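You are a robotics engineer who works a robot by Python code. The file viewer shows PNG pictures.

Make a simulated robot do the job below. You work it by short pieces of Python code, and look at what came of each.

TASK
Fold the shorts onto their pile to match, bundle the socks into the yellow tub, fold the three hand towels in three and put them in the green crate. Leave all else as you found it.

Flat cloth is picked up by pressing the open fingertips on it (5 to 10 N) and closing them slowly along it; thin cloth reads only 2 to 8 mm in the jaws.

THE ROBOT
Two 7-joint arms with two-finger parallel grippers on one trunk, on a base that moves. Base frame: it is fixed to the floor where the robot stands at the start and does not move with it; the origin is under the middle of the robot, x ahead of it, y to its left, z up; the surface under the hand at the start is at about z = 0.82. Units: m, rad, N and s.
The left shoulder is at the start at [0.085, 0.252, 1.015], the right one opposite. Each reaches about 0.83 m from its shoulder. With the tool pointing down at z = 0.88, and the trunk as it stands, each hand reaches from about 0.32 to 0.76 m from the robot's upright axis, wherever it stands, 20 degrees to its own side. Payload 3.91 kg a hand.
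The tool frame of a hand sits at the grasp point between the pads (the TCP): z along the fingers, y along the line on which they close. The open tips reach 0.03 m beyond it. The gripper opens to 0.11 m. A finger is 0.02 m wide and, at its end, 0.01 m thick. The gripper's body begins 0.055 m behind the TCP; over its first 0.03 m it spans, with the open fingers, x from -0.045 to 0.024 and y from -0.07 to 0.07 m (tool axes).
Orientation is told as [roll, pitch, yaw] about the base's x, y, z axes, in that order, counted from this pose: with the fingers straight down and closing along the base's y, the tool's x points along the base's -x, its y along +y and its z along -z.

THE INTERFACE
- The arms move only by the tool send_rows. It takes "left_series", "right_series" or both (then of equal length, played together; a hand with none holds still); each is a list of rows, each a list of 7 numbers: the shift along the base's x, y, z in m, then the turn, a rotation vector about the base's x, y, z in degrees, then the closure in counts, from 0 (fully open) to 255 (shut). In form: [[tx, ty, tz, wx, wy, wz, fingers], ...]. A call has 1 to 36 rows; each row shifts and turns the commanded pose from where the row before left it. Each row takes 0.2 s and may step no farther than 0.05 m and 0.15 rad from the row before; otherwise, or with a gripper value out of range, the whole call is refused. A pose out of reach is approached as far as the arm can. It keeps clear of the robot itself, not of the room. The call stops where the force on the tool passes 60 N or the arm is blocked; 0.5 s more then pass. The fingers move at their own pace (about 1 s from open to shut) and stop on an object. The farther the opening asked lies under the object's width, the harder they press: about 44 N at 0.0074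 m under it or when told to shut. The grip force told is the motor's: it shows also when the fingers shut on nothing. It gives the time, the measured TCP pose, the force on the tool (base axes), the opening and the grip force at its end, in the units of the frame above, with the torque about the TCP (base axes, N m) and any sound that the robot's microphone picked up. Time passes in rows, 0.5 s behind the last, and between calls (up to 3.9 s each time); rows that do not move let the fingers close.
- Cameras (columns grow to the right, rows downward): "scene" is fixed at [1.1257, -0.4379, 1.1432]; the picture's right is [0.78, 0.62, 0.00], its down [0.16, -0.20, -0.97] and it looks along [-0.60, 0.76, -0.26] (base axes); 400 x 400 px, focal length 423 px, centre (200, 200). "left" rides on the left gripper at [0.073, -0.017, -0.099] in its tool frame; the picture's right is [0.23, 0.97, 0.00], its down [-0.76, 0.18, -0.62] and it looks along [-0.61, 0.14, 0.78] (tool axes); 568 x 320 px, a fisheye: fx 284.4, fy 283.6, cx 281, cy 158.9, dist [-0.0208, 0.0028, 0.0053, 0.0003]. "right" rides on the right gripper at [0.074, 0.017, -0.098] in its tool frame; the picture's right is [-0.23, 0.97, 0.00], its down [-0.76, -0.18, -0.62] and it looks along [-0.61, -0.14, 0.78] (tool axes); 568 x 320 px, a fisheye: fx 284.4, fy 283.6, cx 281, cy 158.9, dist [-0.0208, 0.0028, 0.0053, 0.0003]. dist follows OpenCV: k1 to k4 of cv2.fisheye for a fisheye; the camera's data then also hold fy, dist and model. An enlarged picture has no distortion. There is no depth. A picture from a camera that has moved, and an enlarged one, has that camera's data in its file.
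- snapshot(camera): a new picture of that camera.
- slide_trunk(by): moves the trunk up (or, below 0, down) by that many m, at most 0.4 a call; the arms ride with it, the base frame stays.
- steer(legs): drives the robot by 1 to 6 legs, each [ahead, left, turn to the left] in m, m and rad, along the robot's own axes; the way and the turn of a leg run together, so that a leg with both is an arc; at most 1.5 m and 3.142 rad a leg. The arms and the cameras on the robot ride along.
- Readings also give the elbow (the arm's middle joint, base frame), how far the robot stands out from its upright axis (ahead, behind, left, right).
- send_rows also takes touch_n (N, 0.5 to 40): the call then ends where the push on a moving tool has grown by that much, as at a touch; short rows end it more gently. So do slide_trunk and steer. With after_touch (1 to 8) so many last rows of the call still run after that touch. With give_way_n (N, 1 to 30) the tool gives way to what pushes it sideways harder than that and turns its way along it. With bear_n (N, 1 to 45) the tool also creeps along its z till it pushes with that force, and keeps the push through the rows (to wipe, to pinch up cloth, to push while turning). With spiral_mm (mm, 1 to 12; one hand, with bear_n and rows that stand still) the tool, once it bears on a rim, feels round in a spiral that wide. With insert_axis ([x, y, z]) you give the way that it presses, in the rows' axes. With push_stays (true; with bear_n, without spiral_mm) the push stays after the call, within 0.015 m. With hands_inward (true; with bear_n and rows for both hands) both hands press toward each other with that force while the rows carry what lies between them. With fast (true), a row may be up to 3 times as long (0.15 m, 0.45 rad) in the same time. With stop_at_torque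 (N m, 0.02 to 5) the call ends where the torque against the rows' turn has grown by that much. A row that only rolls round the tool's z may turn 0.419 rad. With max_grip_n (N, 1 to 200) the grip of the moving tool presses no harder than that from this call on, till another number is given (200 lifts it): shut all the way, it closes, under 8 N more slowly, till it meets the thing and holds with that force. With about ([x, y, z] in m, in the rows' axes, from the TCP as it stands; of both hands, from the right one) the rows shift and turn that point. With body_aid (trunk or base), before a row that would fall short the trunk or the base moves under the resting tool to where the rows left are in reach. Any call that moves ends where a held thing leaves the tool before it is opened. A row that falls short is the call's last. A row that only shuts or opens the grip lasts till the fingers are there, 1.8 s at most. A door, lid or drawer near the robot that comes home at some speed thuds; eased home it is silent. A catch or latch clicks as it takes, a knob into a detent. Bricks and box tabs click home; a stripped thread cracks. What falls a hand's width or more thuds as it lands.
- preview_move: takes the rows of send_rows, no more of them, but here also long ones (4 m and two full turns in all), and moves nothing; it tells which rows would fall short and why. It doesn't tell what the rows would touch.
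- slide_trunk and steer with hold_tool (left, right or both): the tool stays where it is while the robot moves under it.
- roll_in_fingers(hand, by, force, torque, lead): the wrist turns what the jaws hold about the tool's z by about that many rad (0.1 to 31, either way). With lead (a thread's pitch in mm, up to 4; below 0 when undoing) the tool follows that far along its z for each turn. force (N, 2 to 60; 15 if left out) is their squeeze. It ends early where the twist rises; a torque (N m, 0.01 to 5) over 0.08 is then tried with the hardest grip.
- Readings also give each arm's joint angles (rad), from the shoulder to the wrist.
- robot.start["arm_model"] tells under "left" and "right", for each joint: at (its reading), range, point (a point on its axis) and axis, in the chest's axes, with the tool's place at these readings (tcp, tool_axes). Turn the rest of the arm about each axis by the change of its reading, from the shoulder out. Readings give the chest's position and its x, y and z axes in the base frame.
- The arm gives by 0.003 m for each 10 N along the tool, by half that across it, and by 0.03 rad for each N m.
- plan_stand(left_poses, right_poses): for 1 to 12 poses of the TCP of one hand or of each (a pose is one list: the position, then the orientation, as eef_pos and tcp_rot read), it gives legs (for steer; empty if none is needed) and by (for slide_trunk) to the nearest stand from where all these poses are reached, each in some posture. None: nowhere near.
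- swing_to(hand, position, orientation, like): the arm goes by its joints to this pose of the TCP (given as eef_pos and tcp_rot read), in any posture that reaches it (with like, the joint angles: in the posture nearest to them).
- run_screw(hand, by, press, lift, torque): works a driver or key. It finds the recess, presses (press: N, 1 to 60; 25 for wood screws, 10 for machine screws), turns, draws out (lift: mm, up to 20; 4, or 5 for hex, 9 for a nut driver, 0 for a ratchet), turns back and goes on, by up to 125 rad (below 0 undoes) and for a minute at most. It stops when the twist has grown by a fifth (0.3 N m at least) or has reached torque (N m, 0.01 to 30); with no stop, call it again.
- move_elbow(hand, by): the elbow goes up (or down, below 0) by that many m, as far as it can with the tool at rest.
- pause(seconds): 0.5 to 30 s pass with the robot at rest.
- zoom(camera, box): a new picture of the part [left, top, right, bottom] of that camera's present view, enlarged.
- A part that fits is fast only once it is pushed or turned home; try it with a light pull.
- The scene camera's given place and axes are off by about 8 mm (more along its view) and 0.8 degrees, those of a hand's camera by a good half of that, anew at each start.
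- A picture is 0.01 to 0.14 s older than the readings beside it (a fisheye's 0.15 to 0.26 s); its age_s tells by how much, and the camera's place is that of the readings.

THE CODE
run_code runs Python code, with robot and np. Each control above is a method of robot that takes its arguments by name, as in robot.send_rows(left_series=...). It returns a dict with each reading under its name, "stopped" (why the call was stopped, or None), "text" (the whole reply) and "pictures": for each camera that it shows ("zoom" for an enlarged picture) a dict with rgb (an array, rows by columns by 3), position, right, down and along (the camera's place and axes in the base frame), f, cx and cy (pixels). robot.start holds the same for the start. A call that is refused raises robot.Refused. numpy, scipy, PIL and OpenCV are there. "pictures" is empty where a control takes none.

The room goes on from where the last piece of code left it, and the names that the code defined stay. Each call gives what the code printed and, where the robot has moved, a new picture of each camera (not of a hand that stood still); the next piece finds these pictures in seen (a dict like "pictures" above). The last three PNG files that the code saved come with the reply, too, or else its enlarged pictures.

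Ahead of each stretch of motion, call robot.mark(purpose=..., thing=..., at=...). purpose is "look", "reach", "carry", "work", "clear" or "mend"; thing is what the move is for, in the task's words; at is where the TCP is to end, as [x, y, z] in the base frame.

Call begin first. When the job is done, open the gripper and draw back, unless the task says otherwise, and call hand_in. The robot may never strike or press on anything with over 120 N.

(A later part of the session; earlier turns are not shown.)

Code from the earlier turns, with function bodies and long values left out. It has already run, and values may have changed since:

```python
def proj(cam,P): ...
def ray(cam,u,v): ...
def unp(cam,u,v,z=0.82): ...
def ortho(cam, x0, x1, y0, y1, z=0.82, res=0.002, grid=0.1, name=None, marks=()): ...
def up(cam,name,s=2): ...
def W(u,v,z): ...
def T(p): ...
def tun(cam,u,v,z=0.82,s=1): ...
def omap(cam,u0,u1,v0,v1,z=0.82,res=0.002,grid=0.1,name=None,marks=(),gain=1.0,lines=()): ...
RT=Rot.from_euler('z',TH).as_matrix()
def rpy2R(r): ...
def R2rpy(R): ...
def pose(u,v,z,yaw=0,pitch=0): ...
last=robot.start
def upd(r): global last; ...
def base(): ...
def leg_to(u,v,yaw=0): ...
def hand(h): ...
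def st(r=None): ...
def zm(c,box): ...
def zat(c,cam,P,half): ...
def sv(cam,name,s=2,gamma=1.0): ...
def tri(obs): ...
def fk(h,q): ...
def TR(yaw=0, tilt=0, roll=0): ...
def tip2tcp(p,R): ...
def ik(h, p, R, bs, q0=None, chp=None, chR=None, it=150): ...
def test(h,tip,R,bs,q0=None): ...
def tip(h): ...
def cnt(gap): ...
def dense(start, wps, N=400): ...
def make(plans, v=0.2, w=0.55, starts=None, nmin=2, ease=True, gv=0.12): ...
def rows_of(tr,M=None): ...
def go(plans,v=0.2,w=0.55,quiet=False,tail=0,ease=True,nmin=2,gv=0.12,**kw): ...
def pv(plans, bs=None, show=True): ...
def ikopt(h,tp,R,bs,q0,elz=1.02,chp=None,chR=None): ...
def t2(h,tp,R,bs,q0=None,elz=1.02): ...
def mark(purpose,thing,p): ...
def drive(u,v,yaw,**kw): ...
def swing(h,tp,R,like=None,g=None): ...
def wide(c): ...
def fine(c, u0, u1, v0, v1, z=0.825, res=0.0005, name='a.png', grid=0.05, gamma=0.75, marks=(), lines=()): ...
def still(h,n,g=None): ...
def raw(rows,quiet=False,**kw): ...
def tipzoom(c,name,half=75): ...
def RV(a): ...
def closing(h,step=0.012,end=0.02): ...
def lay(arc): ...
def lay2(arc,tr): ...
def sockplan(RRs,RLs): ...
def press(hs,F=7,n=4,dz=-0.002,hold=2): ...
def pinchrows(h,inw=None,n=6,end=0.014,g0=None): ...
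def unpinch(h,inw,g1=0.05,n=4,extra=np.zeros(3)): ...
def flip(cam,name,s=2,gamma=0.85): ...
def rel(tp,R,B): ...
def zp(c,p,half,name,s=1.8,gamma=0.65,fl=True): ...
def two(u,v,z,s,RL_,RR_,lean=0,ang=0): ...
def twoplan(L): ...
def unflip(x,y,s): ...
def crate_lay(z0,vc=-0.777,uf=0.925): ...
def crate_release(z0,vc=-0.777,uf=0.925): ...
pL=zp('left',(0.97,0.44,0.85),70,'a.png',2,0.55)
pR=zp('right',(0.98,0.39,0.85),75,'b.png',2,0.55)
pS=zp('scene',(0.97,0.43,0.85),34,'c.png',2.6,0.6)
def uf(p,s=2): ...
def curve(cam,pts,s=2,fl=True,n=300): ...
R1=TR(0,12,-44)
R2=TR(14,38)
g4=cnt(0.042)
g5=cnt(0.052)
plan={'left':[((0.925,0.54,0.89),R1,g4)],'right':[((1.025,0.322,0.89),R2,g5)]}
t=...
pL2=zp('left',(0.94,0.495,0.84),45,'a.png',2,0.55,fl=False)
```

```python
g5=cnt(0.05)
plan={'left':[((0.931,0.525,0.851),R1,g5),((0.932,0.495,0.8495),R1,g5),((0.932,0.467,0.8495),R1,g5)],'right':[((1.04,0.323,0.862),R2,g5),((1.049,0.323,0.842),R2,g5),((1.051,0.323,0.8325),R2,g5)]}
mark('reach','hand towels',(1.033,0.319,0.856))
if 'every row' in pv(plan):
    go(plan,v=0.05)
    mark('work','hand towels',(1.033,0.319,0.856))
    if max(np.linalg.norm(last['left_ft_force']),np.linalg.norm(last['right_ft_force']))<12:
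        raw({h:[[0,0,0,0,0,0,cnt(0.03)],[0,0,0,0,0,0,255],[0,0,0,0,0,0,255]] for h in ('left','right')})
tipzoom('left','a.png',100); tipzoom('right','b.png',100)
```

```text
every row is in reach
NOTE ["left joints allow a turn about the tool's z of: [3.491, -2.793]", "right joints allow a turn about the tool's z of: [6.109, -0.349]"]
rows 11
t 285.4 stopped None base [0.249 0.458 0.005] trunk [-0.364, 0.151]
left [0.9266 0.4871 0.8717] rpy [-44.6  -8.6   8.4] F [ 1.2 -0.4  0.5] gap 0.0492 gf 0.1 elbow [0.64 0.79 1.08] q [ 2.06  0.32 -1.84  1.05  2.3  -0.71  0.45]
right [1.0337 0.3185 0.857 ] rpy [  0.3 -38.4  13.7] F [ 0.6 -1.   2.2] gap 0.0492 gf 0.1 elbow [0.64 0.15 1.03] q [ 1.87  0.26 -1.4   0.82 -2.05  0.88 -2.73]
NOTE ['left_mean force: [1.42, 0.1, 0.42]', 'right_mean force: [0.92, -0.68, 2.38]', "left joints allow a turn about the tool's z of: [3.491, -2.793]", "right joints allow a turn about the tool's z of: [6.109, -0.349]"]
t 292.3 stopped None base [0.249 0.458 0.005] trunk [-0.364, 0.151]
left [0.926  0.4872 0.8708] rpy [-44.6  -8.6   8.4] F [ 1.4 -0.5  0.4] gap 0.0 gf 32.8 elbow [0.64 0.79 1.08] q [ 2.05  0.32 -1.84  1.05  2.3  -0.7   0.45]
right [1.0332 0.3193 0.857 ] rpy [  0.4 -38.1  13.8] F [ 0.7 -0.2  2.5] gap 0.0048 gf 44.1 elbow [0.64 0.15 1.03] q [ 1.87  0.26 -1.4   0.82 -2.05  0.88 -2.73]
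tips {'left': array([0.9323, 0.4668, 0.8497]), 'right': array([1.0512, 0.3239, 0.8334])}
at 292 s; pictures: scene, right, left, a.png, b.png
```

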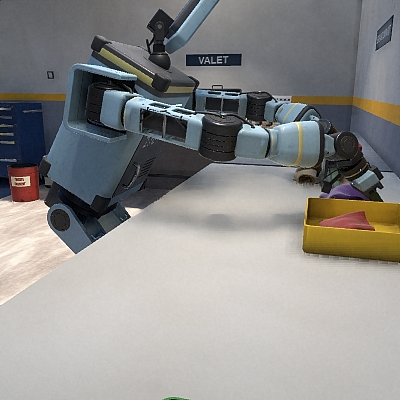

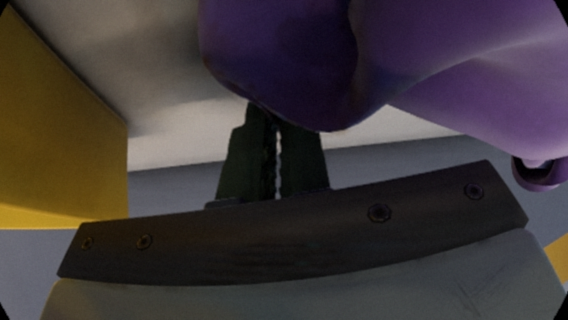

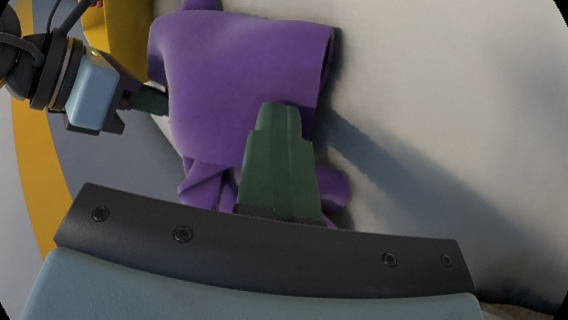

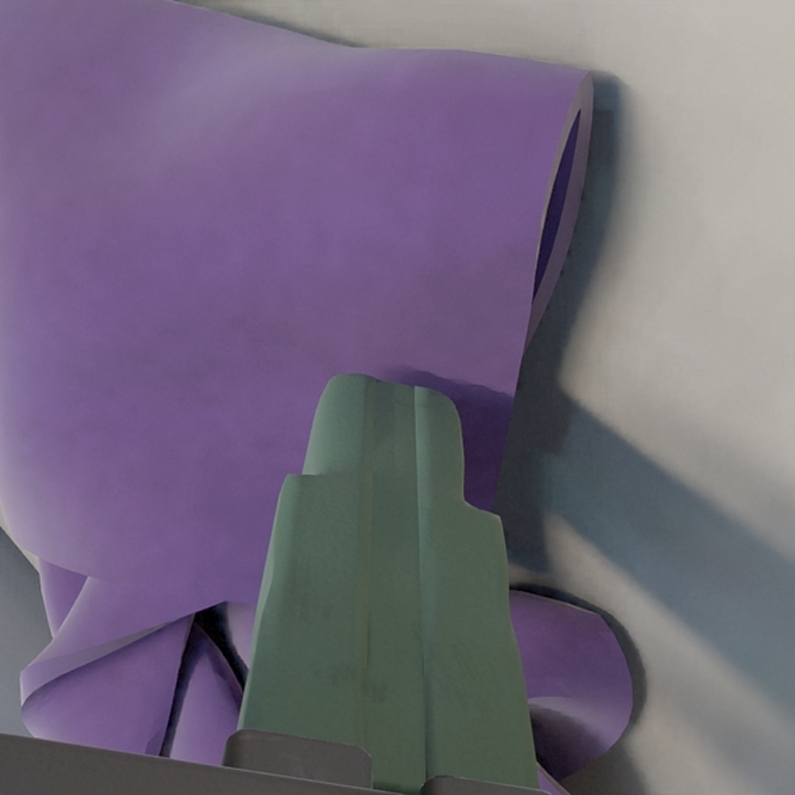

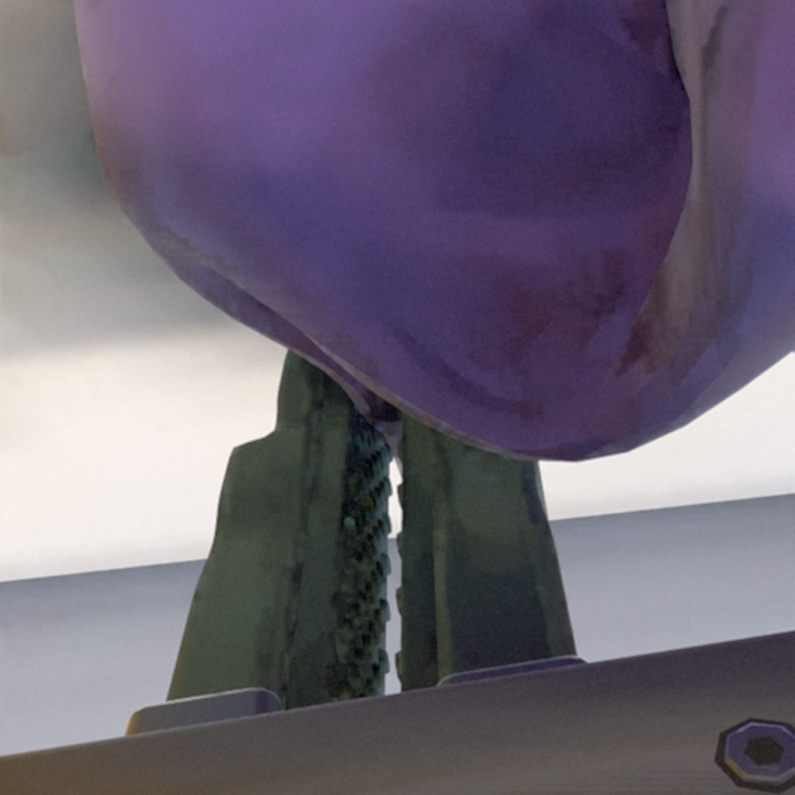

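```python
mark('mend','hand towels',(0.92,0.52,0.915))
go({'left':[((0.93,0.485,0.872),R1,255),((0.925,0.505,0.895),R1,cnt(0.05))]},v=0.08,gv=0.08,tail=1)
pL3=zp('left',(0.94,0.48,0.84),70,'a.png',2,0.55,fl=False)
print(proj(pL3,W(0.9522,0.4968,0.846))*2)
pS3=zp('scene',(0.96,0.47,0.85),24,'c.png',2.2,0.6)
```

```text
NOTE ["left joints allow a turn about the tool's z of: [3.665, -2.793]"]
rows 7
t 294.2 stopped None base [0.249 0.458 0.005] trunk [-0.364, 0.151]
left [0.9192 0.5255 0.916 ] rpy [-44.7  -8.4   8.5] F [ 1.2 -0.4  0.2] gap 0.0504 gf 0.0 elbow [0.63 0.83 1.11] q [ 2.15  0.43 -1.86  1.17  2.33 -0.74  0.47]
right [1.0332 0.3192 0.857 ] rpy [  0.4 -38.1  13.8] F [ 0.8 -0.3  2.9] gap 0.0048 gf 44.0 elbow [0.64 0.15 1.03] q [ 1.87  0.26 -1.4   0.82 -2.05  0.88 -2.74]
[577.98715682 844.62756061]
at 294 s; pictures: scene, left, a.png, c.png
```

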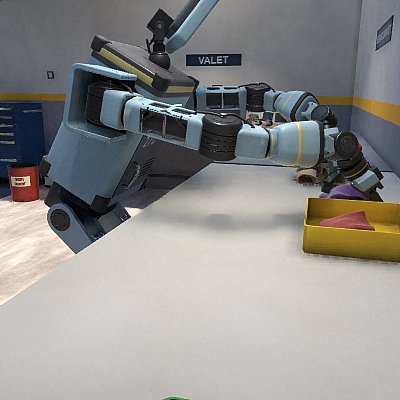

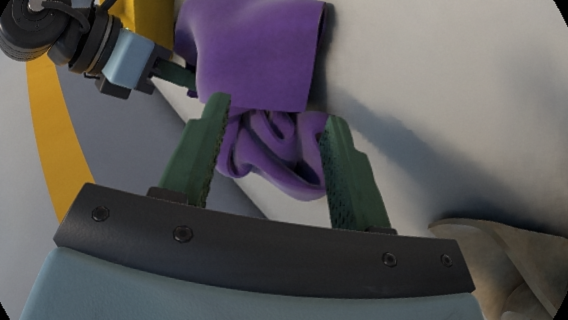

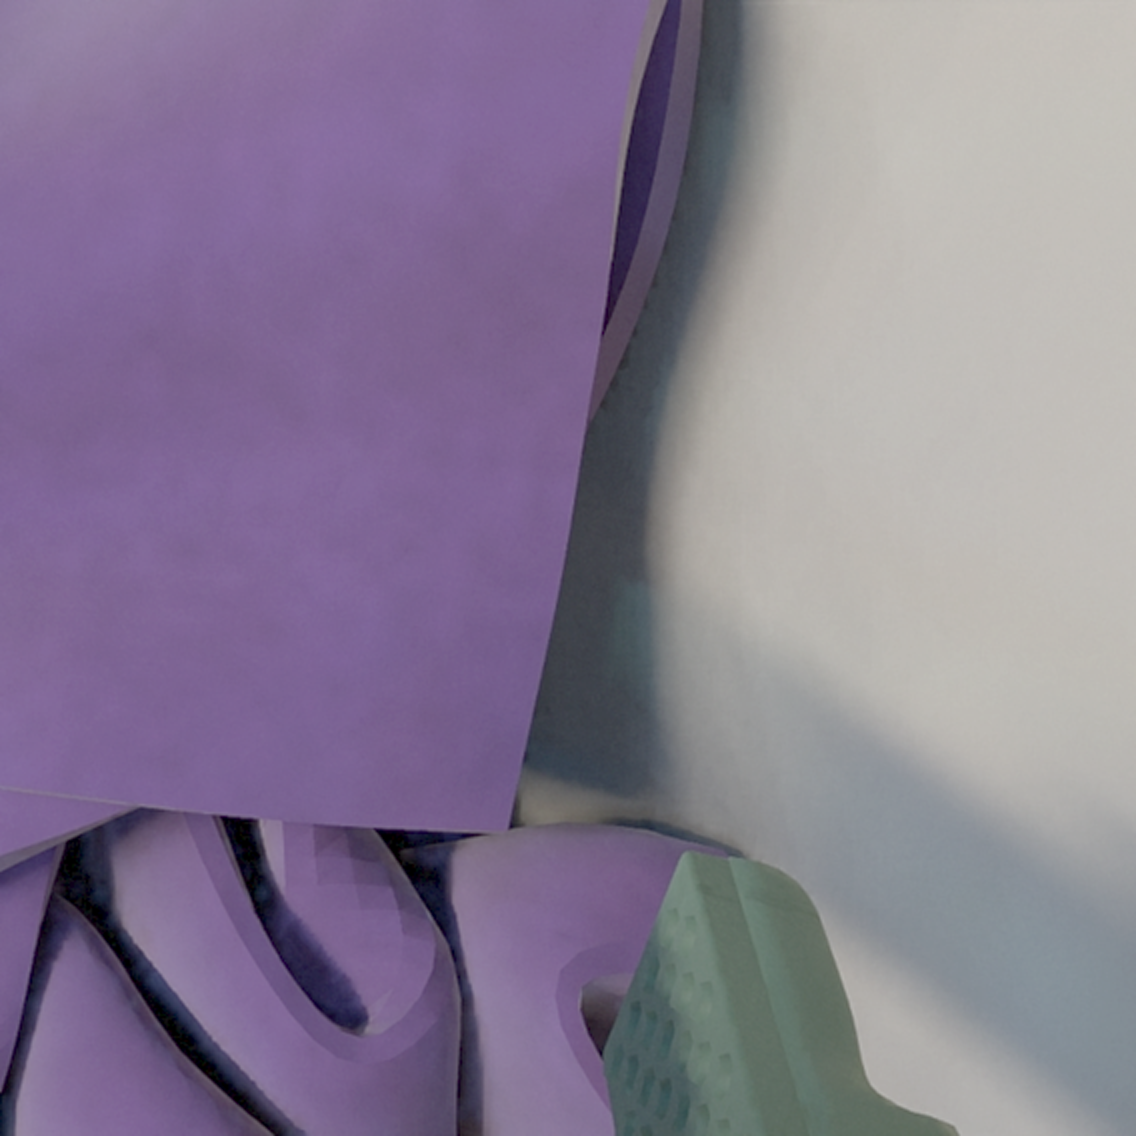

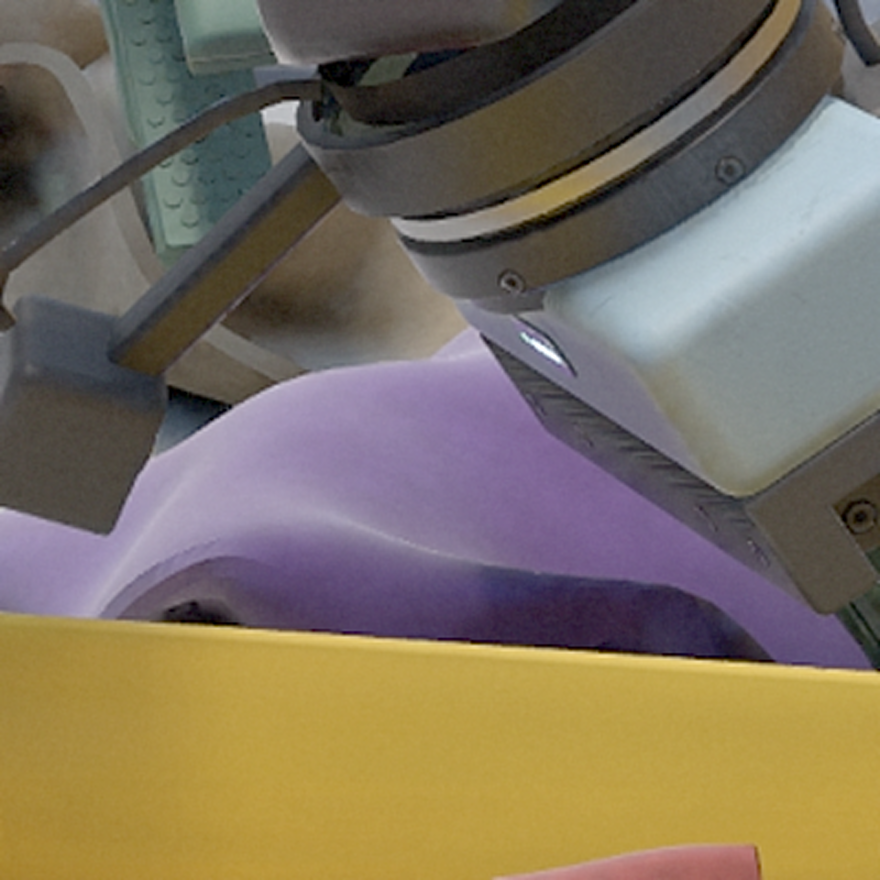

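```python
for z in (0.84,0.846,0.852): print(z,tun(pL3,510,829,z,2),tun(pL3,545,670,z-0.003,2))
R1=TR(-4,8,-58); g8=cnt(0.08)
plan={'left':[((0.932,0.505,0.885),R1,g8),((0.933,0.49,0.8665),R1,g8),((0.933,0.432,0.8665),R1,g8)]}
if 'every row' in pv(plan):
    go(plan,v=0.05,w=0.4)
    sv(zp('left',(0.935,0.465,0.845),70,'a.png',2,0.55,fl=False),'a.png',2,0.55)
```

```text
0.84 [0.96203442 0.48540598 0.84      ] [0.94521359 0.48072529 0.837     ]
0.846 [0.95654168 0.48884098 0.846     ] [0.9405025  0.48427867 0.843     ]
0.852 [0.95104894 0.49227599 0.852     ] [0.93579141 0.48783204 0.849     ]
every row is in reach
NOTE ["left joints allow a turn about the tool's z of: [3.142, -2.967]"]
rows 13
t 297.3 stopped None base [0.249 0.458 0.005] trunk [-0.364, 0.151]
left [0.9308 0.4569 0.8826] rpy [-58.3  -4.5   2.6] F [ 1.1 -0.4 -0.2] gap 0.0783 gf 0.1 elbow [0.64 0.75 1.03] q [ 1.87  0.21 -1.51  0.77  2.4  -0.95  0.15]
right [1.0332 0.3192 0.857 ] rpy [  0.4 -38.1  13.8] F [ 0.8 -0.5  2.8] gap 0.0048 gf 43.8 elbow [0.64 0.15 1.03] q [ 1.87  0.26 -1.4   0.82 -2.05  0.88 -2.74]
at 297 s; pictures: scene, left, a.png
```

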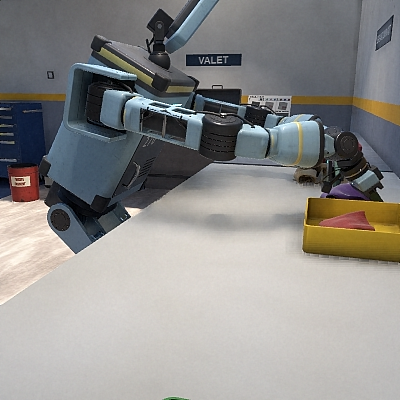

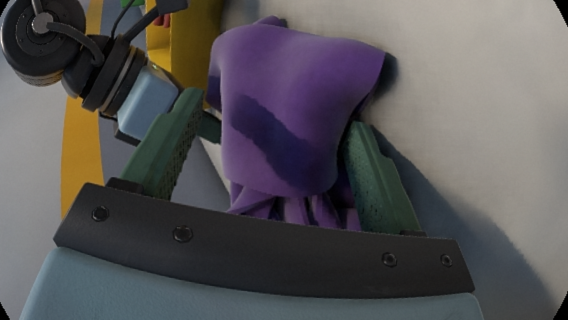

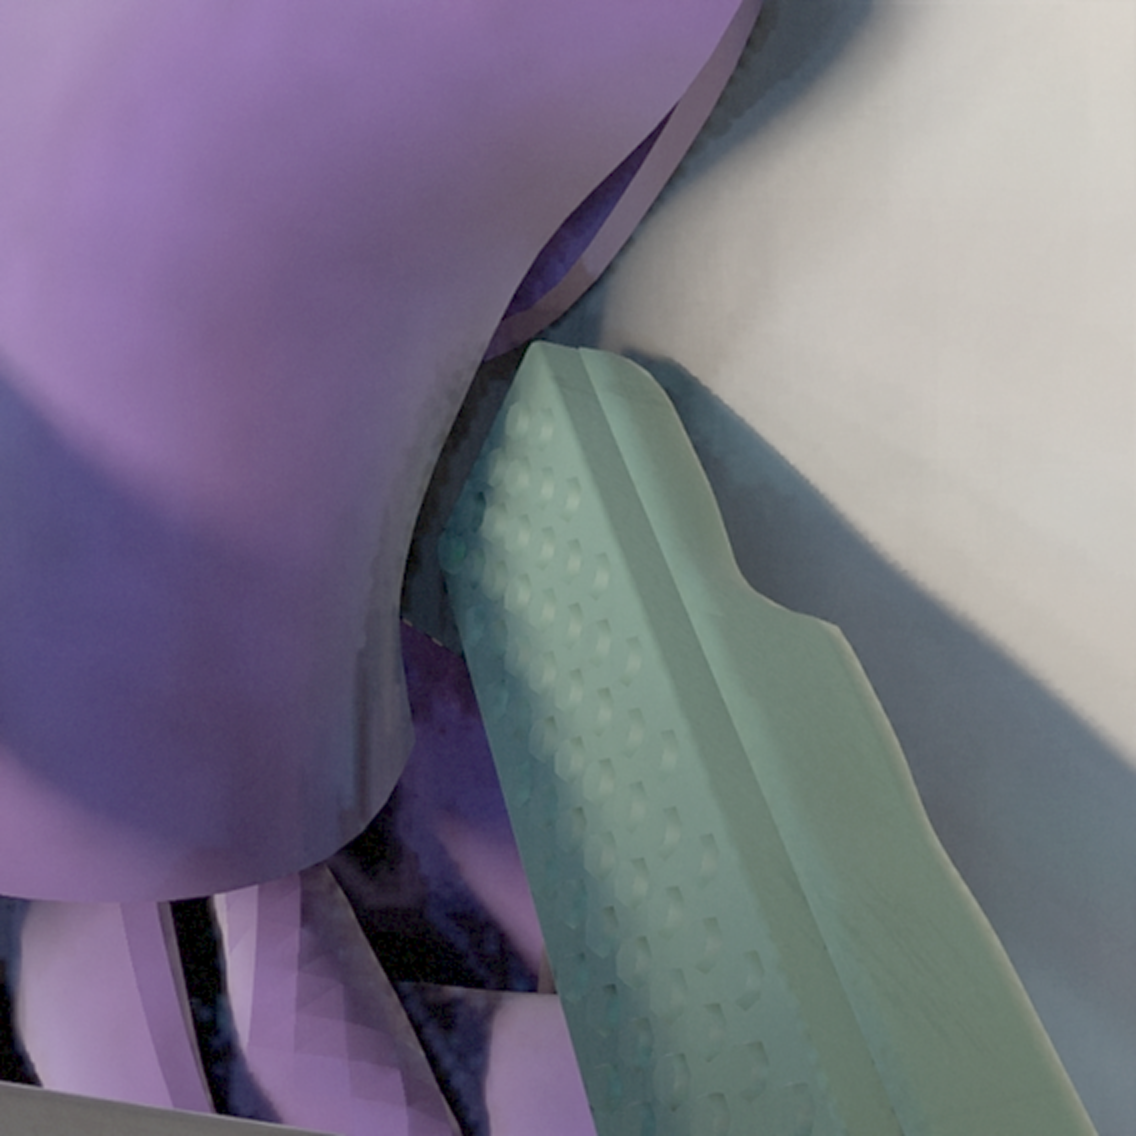

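```python
plan={'left':[((0.936,0.42,0.8665),R1,g8),((0.938,0.428,0.856),R1,cnt(0.04)),((0.938,0.432,0.852),R1,cnt(0.018))]}
mark('work','hand towels',(0.936,0.457,0.868))
go(plan,v=0.04,gv=0.04,quiet=True,ease=False)
raw({'left':[[0,0,0,0,0,0,255]]*2})
tipzoom('left','a.png',110)
```

```text
NOTE ["left joints allow a turn about the tool's z of: [3.142, -2.967]"]
NOTE ['left_mean force: [1.33, -0.49, 0.46]', 'right_mean force: [0.92, -0.22, 2.74]', "left joints allow a turn about the tool's z of: [3.142, -2.967]"]
t 300.8 stopped None base [0.249 0.458 0.005] trunk [-0.364, 0.151]
left [0.9351 0.4578 0.8676] rpy [-58.1  -4.2   2.9] F [ 1.  -1.   0.4] gap 0.0075 gf 35.0 elbow [0.64 0.74 1.02] q [ 1.85  0.17 -1.49  0.69  2.39 -0.97  0.11]
right [1.0332 0.3192 0.857 ] rpy [  0.3 -38.1  13.8] F [ 0.7 -0.5  2.7] gap 0.0048 gf 44.0 elbow [0.64 0.15 1.03] q [ 1.87  0.26 -1.4   0.82 -2.05  0.88 -2.74]
tips {'left': array([0.9375, 0.4324, 0.8518])}
at 301 s; pictures: scene, left, a.png
```

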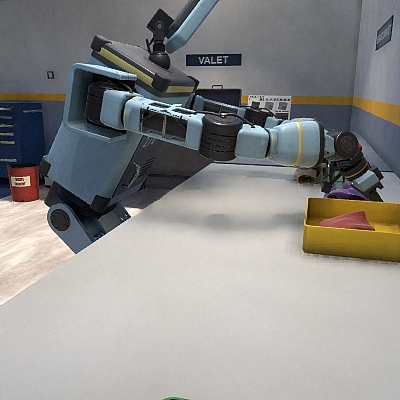

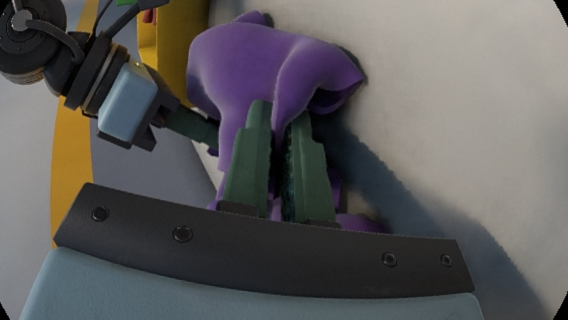

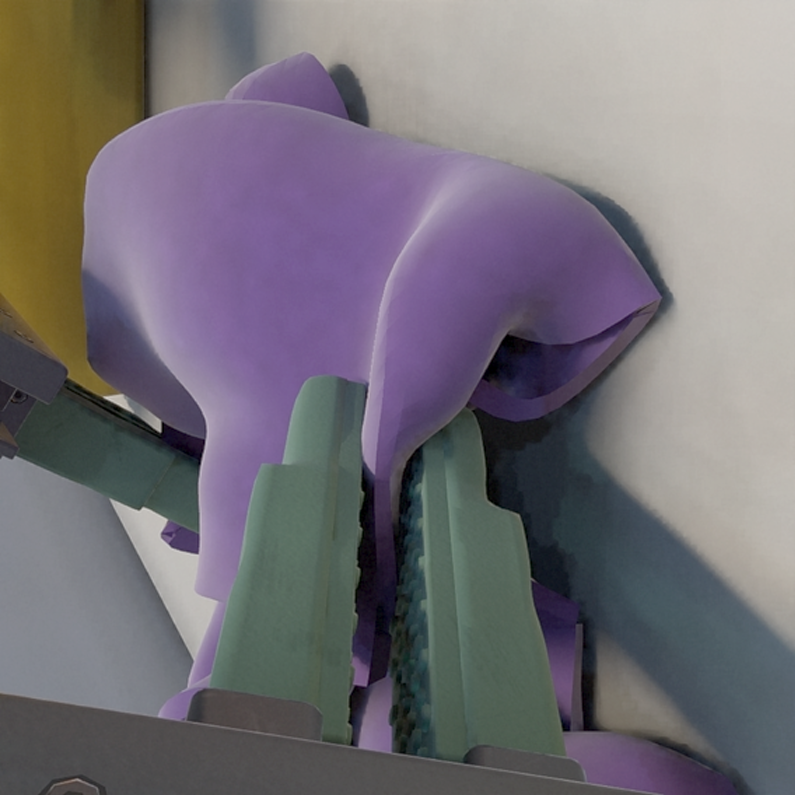

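```python
mark('work','hand towels',(0.90,0.32,1.07))
plan={'left':[((0.932,0.438,0.90),TR(-4,8,-52)),((0.845,0.475,1.04),TR(-12,15,-25))],'right':[((1.04,0.322,0.885),TR(12,38)),((0.915,0.325,1.04),TR(-5,24))]}
if 'every row' in pv(plan):
    go(plan,v=0.12,w=0.4,quiet=True)
    r=upd(robot.slide_trunk(by=0.11)); st(); print(np.linalg.norm(tip('left')[0]-tip('right')[0]))
sv(zm('scene',[240,60,400,220]),'c.png',2.3,0.7); flip(wide('left'),'a.png',1.6,0.6); flip(wide('right'),'b.png',1.6,0.6)
```

```text
every row is in reach
NOTE ["left joints allow a turn about the tool's z of: [3.84, -2.618]", "right joints allow a turn about the tool's z of: [5.411, -0.873]"]
t 305.8 stopped None base [0.249 0.458 0.005] trunk [-0.474, 0.041]
left [0.8418 0.4883 1.1732] rpy [-26.  -13.3  -5.6] F [ 0.5 -0.7 -0.1] gap 0.0075 gf 33.8 elbow [0.61 0.78 1.22] q [ 1.82  0.27 -1.1   1.23  1.53 -1.51  0.78]
right [0.9044 0.326  1.1736] rpy [  0.  -24.   -5.1] F [ 0.6 -0.7 -0.4] gap 0.0048 gf 44.1 elbow [0.61 0.13 1.28] q [ 2.03  0.33 -1.45  1.15 -1.83  1.54 -2.24]
0.16523698848686977
at 308 s; pictures: scene, right, left, c.png, a.png, b.png
```

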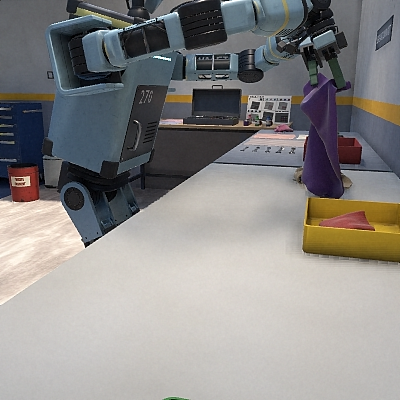

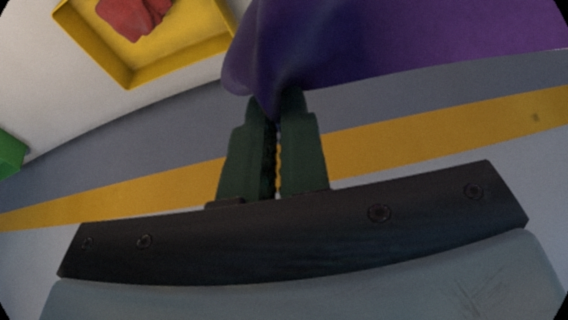

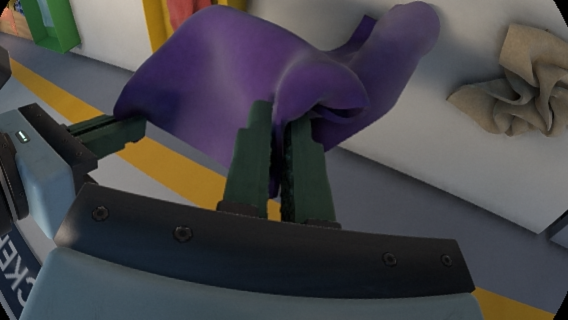

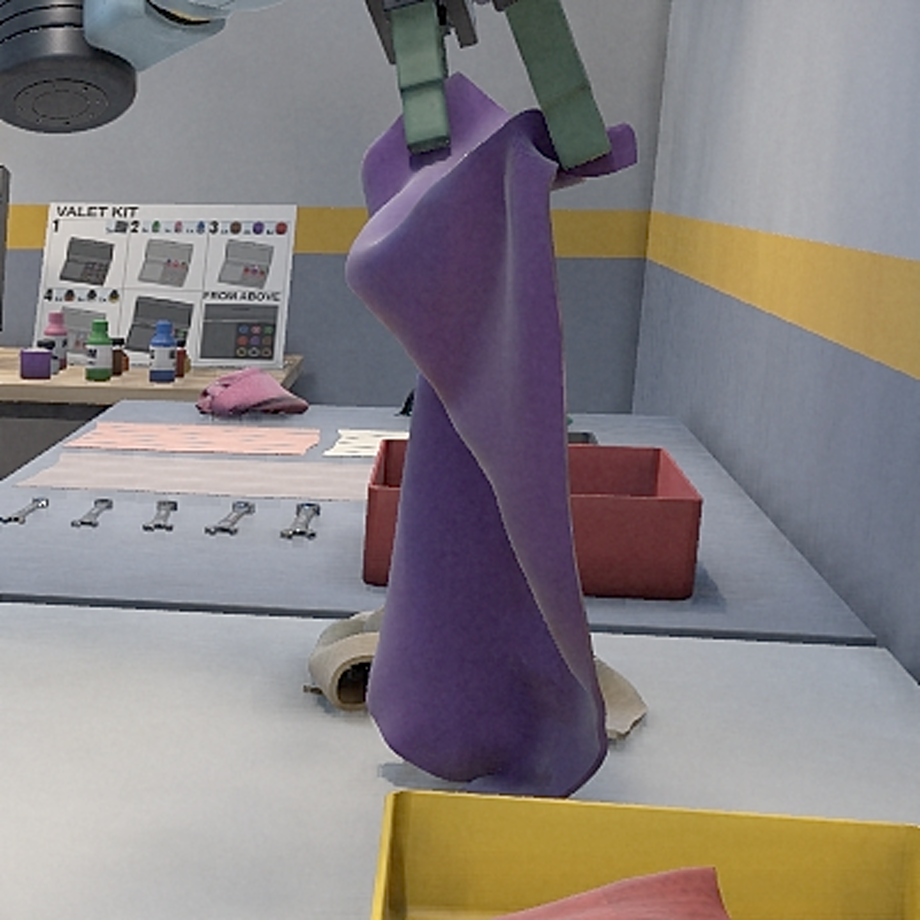

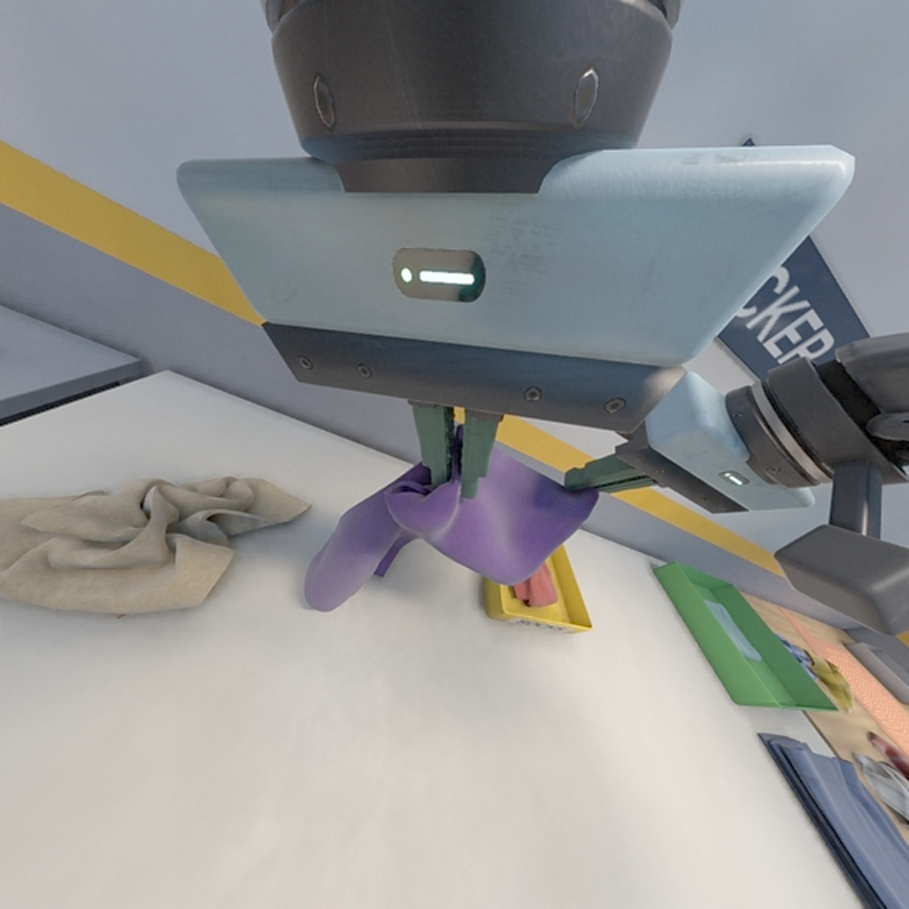

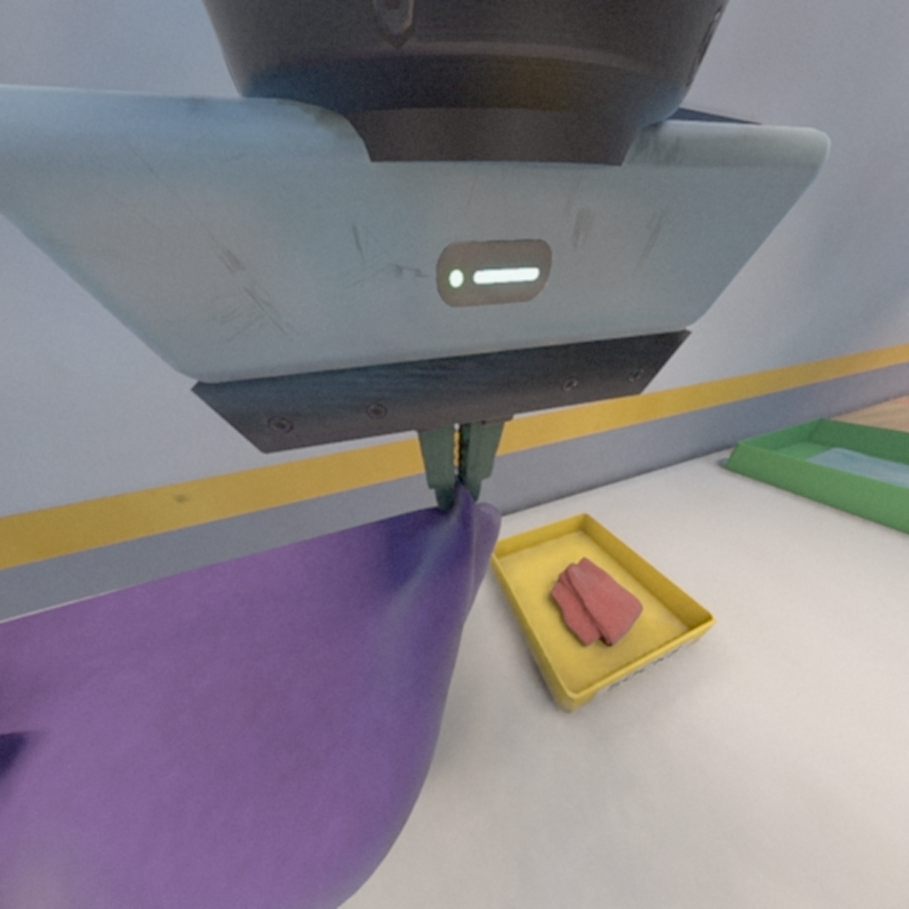

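```python
HL=TR(-18,0,-18); HR=TR(-15,0)
mark('work','hand towels',(0.73,0.33,1.36))
plan=twoplan([(0.82,0.41,1.25,0.168,HL,HR,22,12),(0.745,0.43,1.335,0.17,HL,HR,26,0)])
def taut(n=10,step=0.003,F=2.5):
    d=tip('left')[0]-tip('right')[0]; d/=np.linalg.norm(d); s=RT@d*step
    r=raw({'left':[[*map(float,s),0,0,0,255]]*n,'right':[[*map(float,-s),0,0,0,255]]*n},touch_n=F)
    S=np.linalg.norm(tip('left')[0]-tip('right')[0]); print('spacing',S); return S
if 'every row' in pv(plan):
    go(plan,v=0.14,w=0.4)
    if abs(T(last['left_ft_force'])[1])<2.5: S_=taut()
sv(zm('scene',[190,0,400,210]),'c.png',2.3,0.7); flip(wide('left'),'a.png',1.6,0.6); flip(wide('right'),'b.png',1.6,0.6)
```

```text
every row is in reach
NOTE ["left joints allow a turn about the tool's z of: [3.665, -2.094]", "right joints allow a turn about the tool's z of: [4.887, -1.222]"]
rows 11
t 310.8 stopped None base [0.249 0.458 0.005] trunk [-0.474, 0.041]
left [0.7331 0.5235 1.3643] rpy [ -9.4 -25.  -19.8] F [ 0.3 -3.7 -0.1] gap 0.0072 gf 33.0 elbow [0.58 0.81 1.35] q [ 2.22  0.36 -1.08  1.47  1.66 -1.79  0.81]
right [0.73   0.3449 1.3656] rpy [  7.5 -25.  -16.7] F [ 1.3  2.7 -0.1] gap 0.0048 gf 43.6 elbow [0.54 0.09 1.41] q [ 2.49  0.46 -1.44  1.55 -1.41  1.78 -1.76]
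at 312 s; pictures: scene, right, left, c.png, a.png, b.png
```

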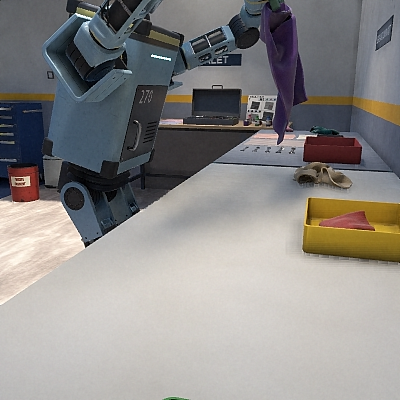

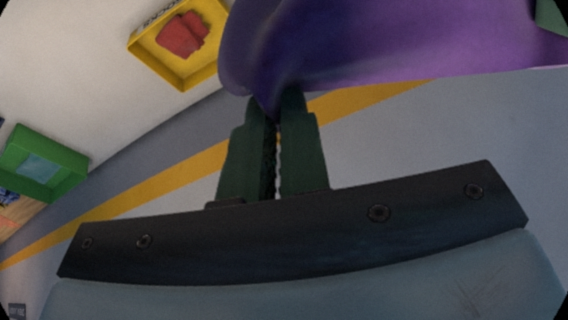

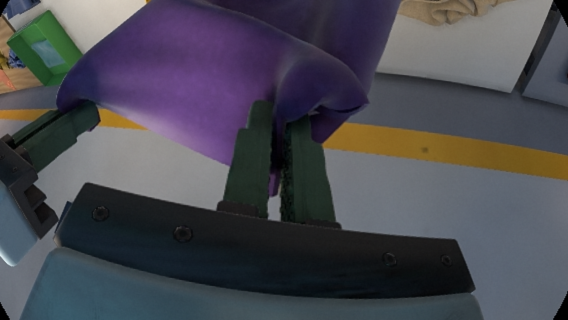

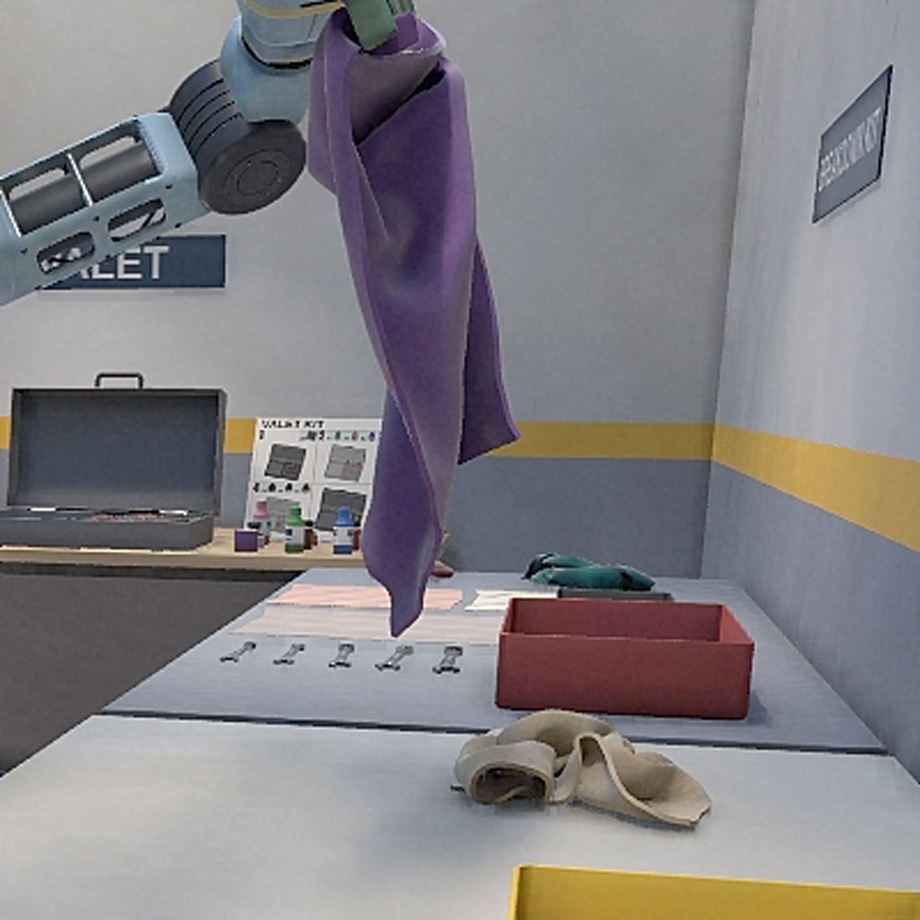

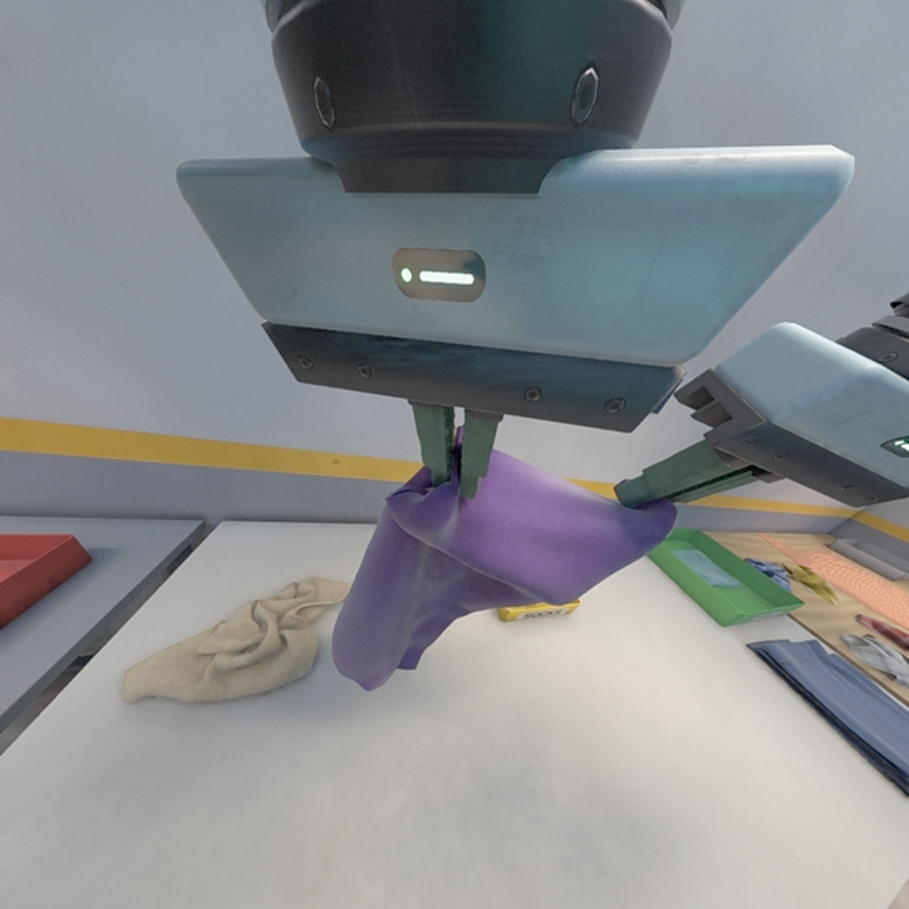

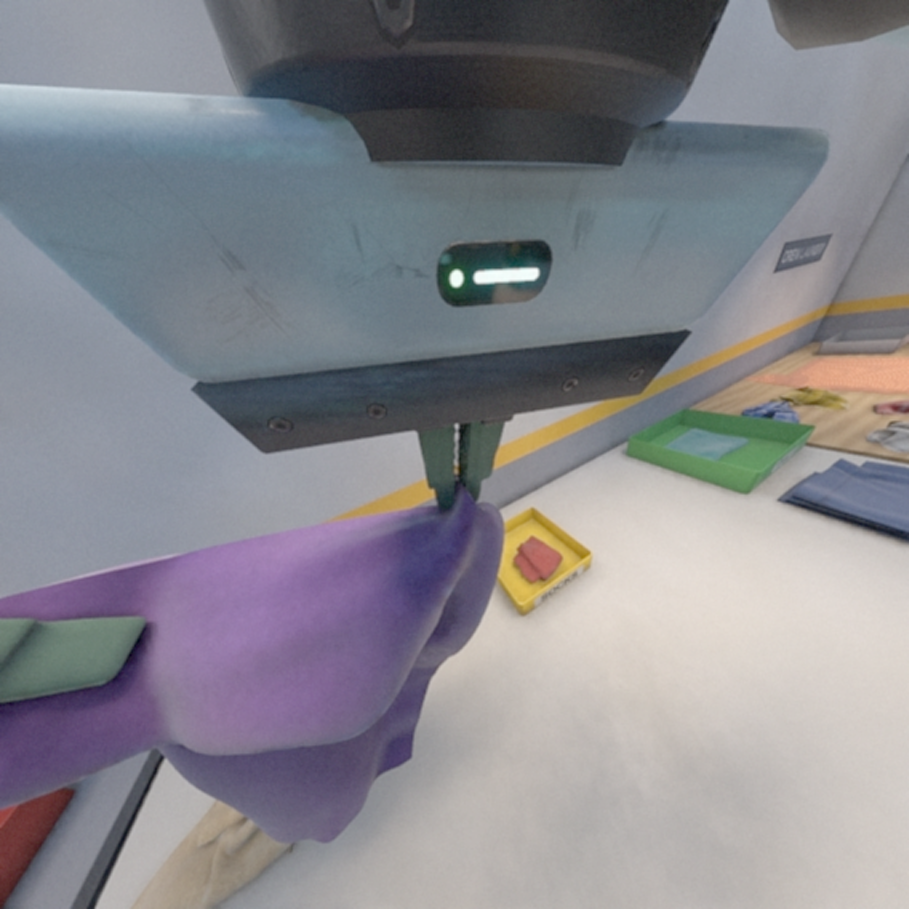

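```python
sv(zm('scene',[245,0,315,70]),'c.png',2.6,0.5)
flip(zm('left',[200,0,420,200]),'a.png',1.9,0.5)
flip(zm('right',[200,0,420,160]),'b.png',1.9,0.5)
```

```text
at 313 s; pictures: c.png, a.png, b.png
```

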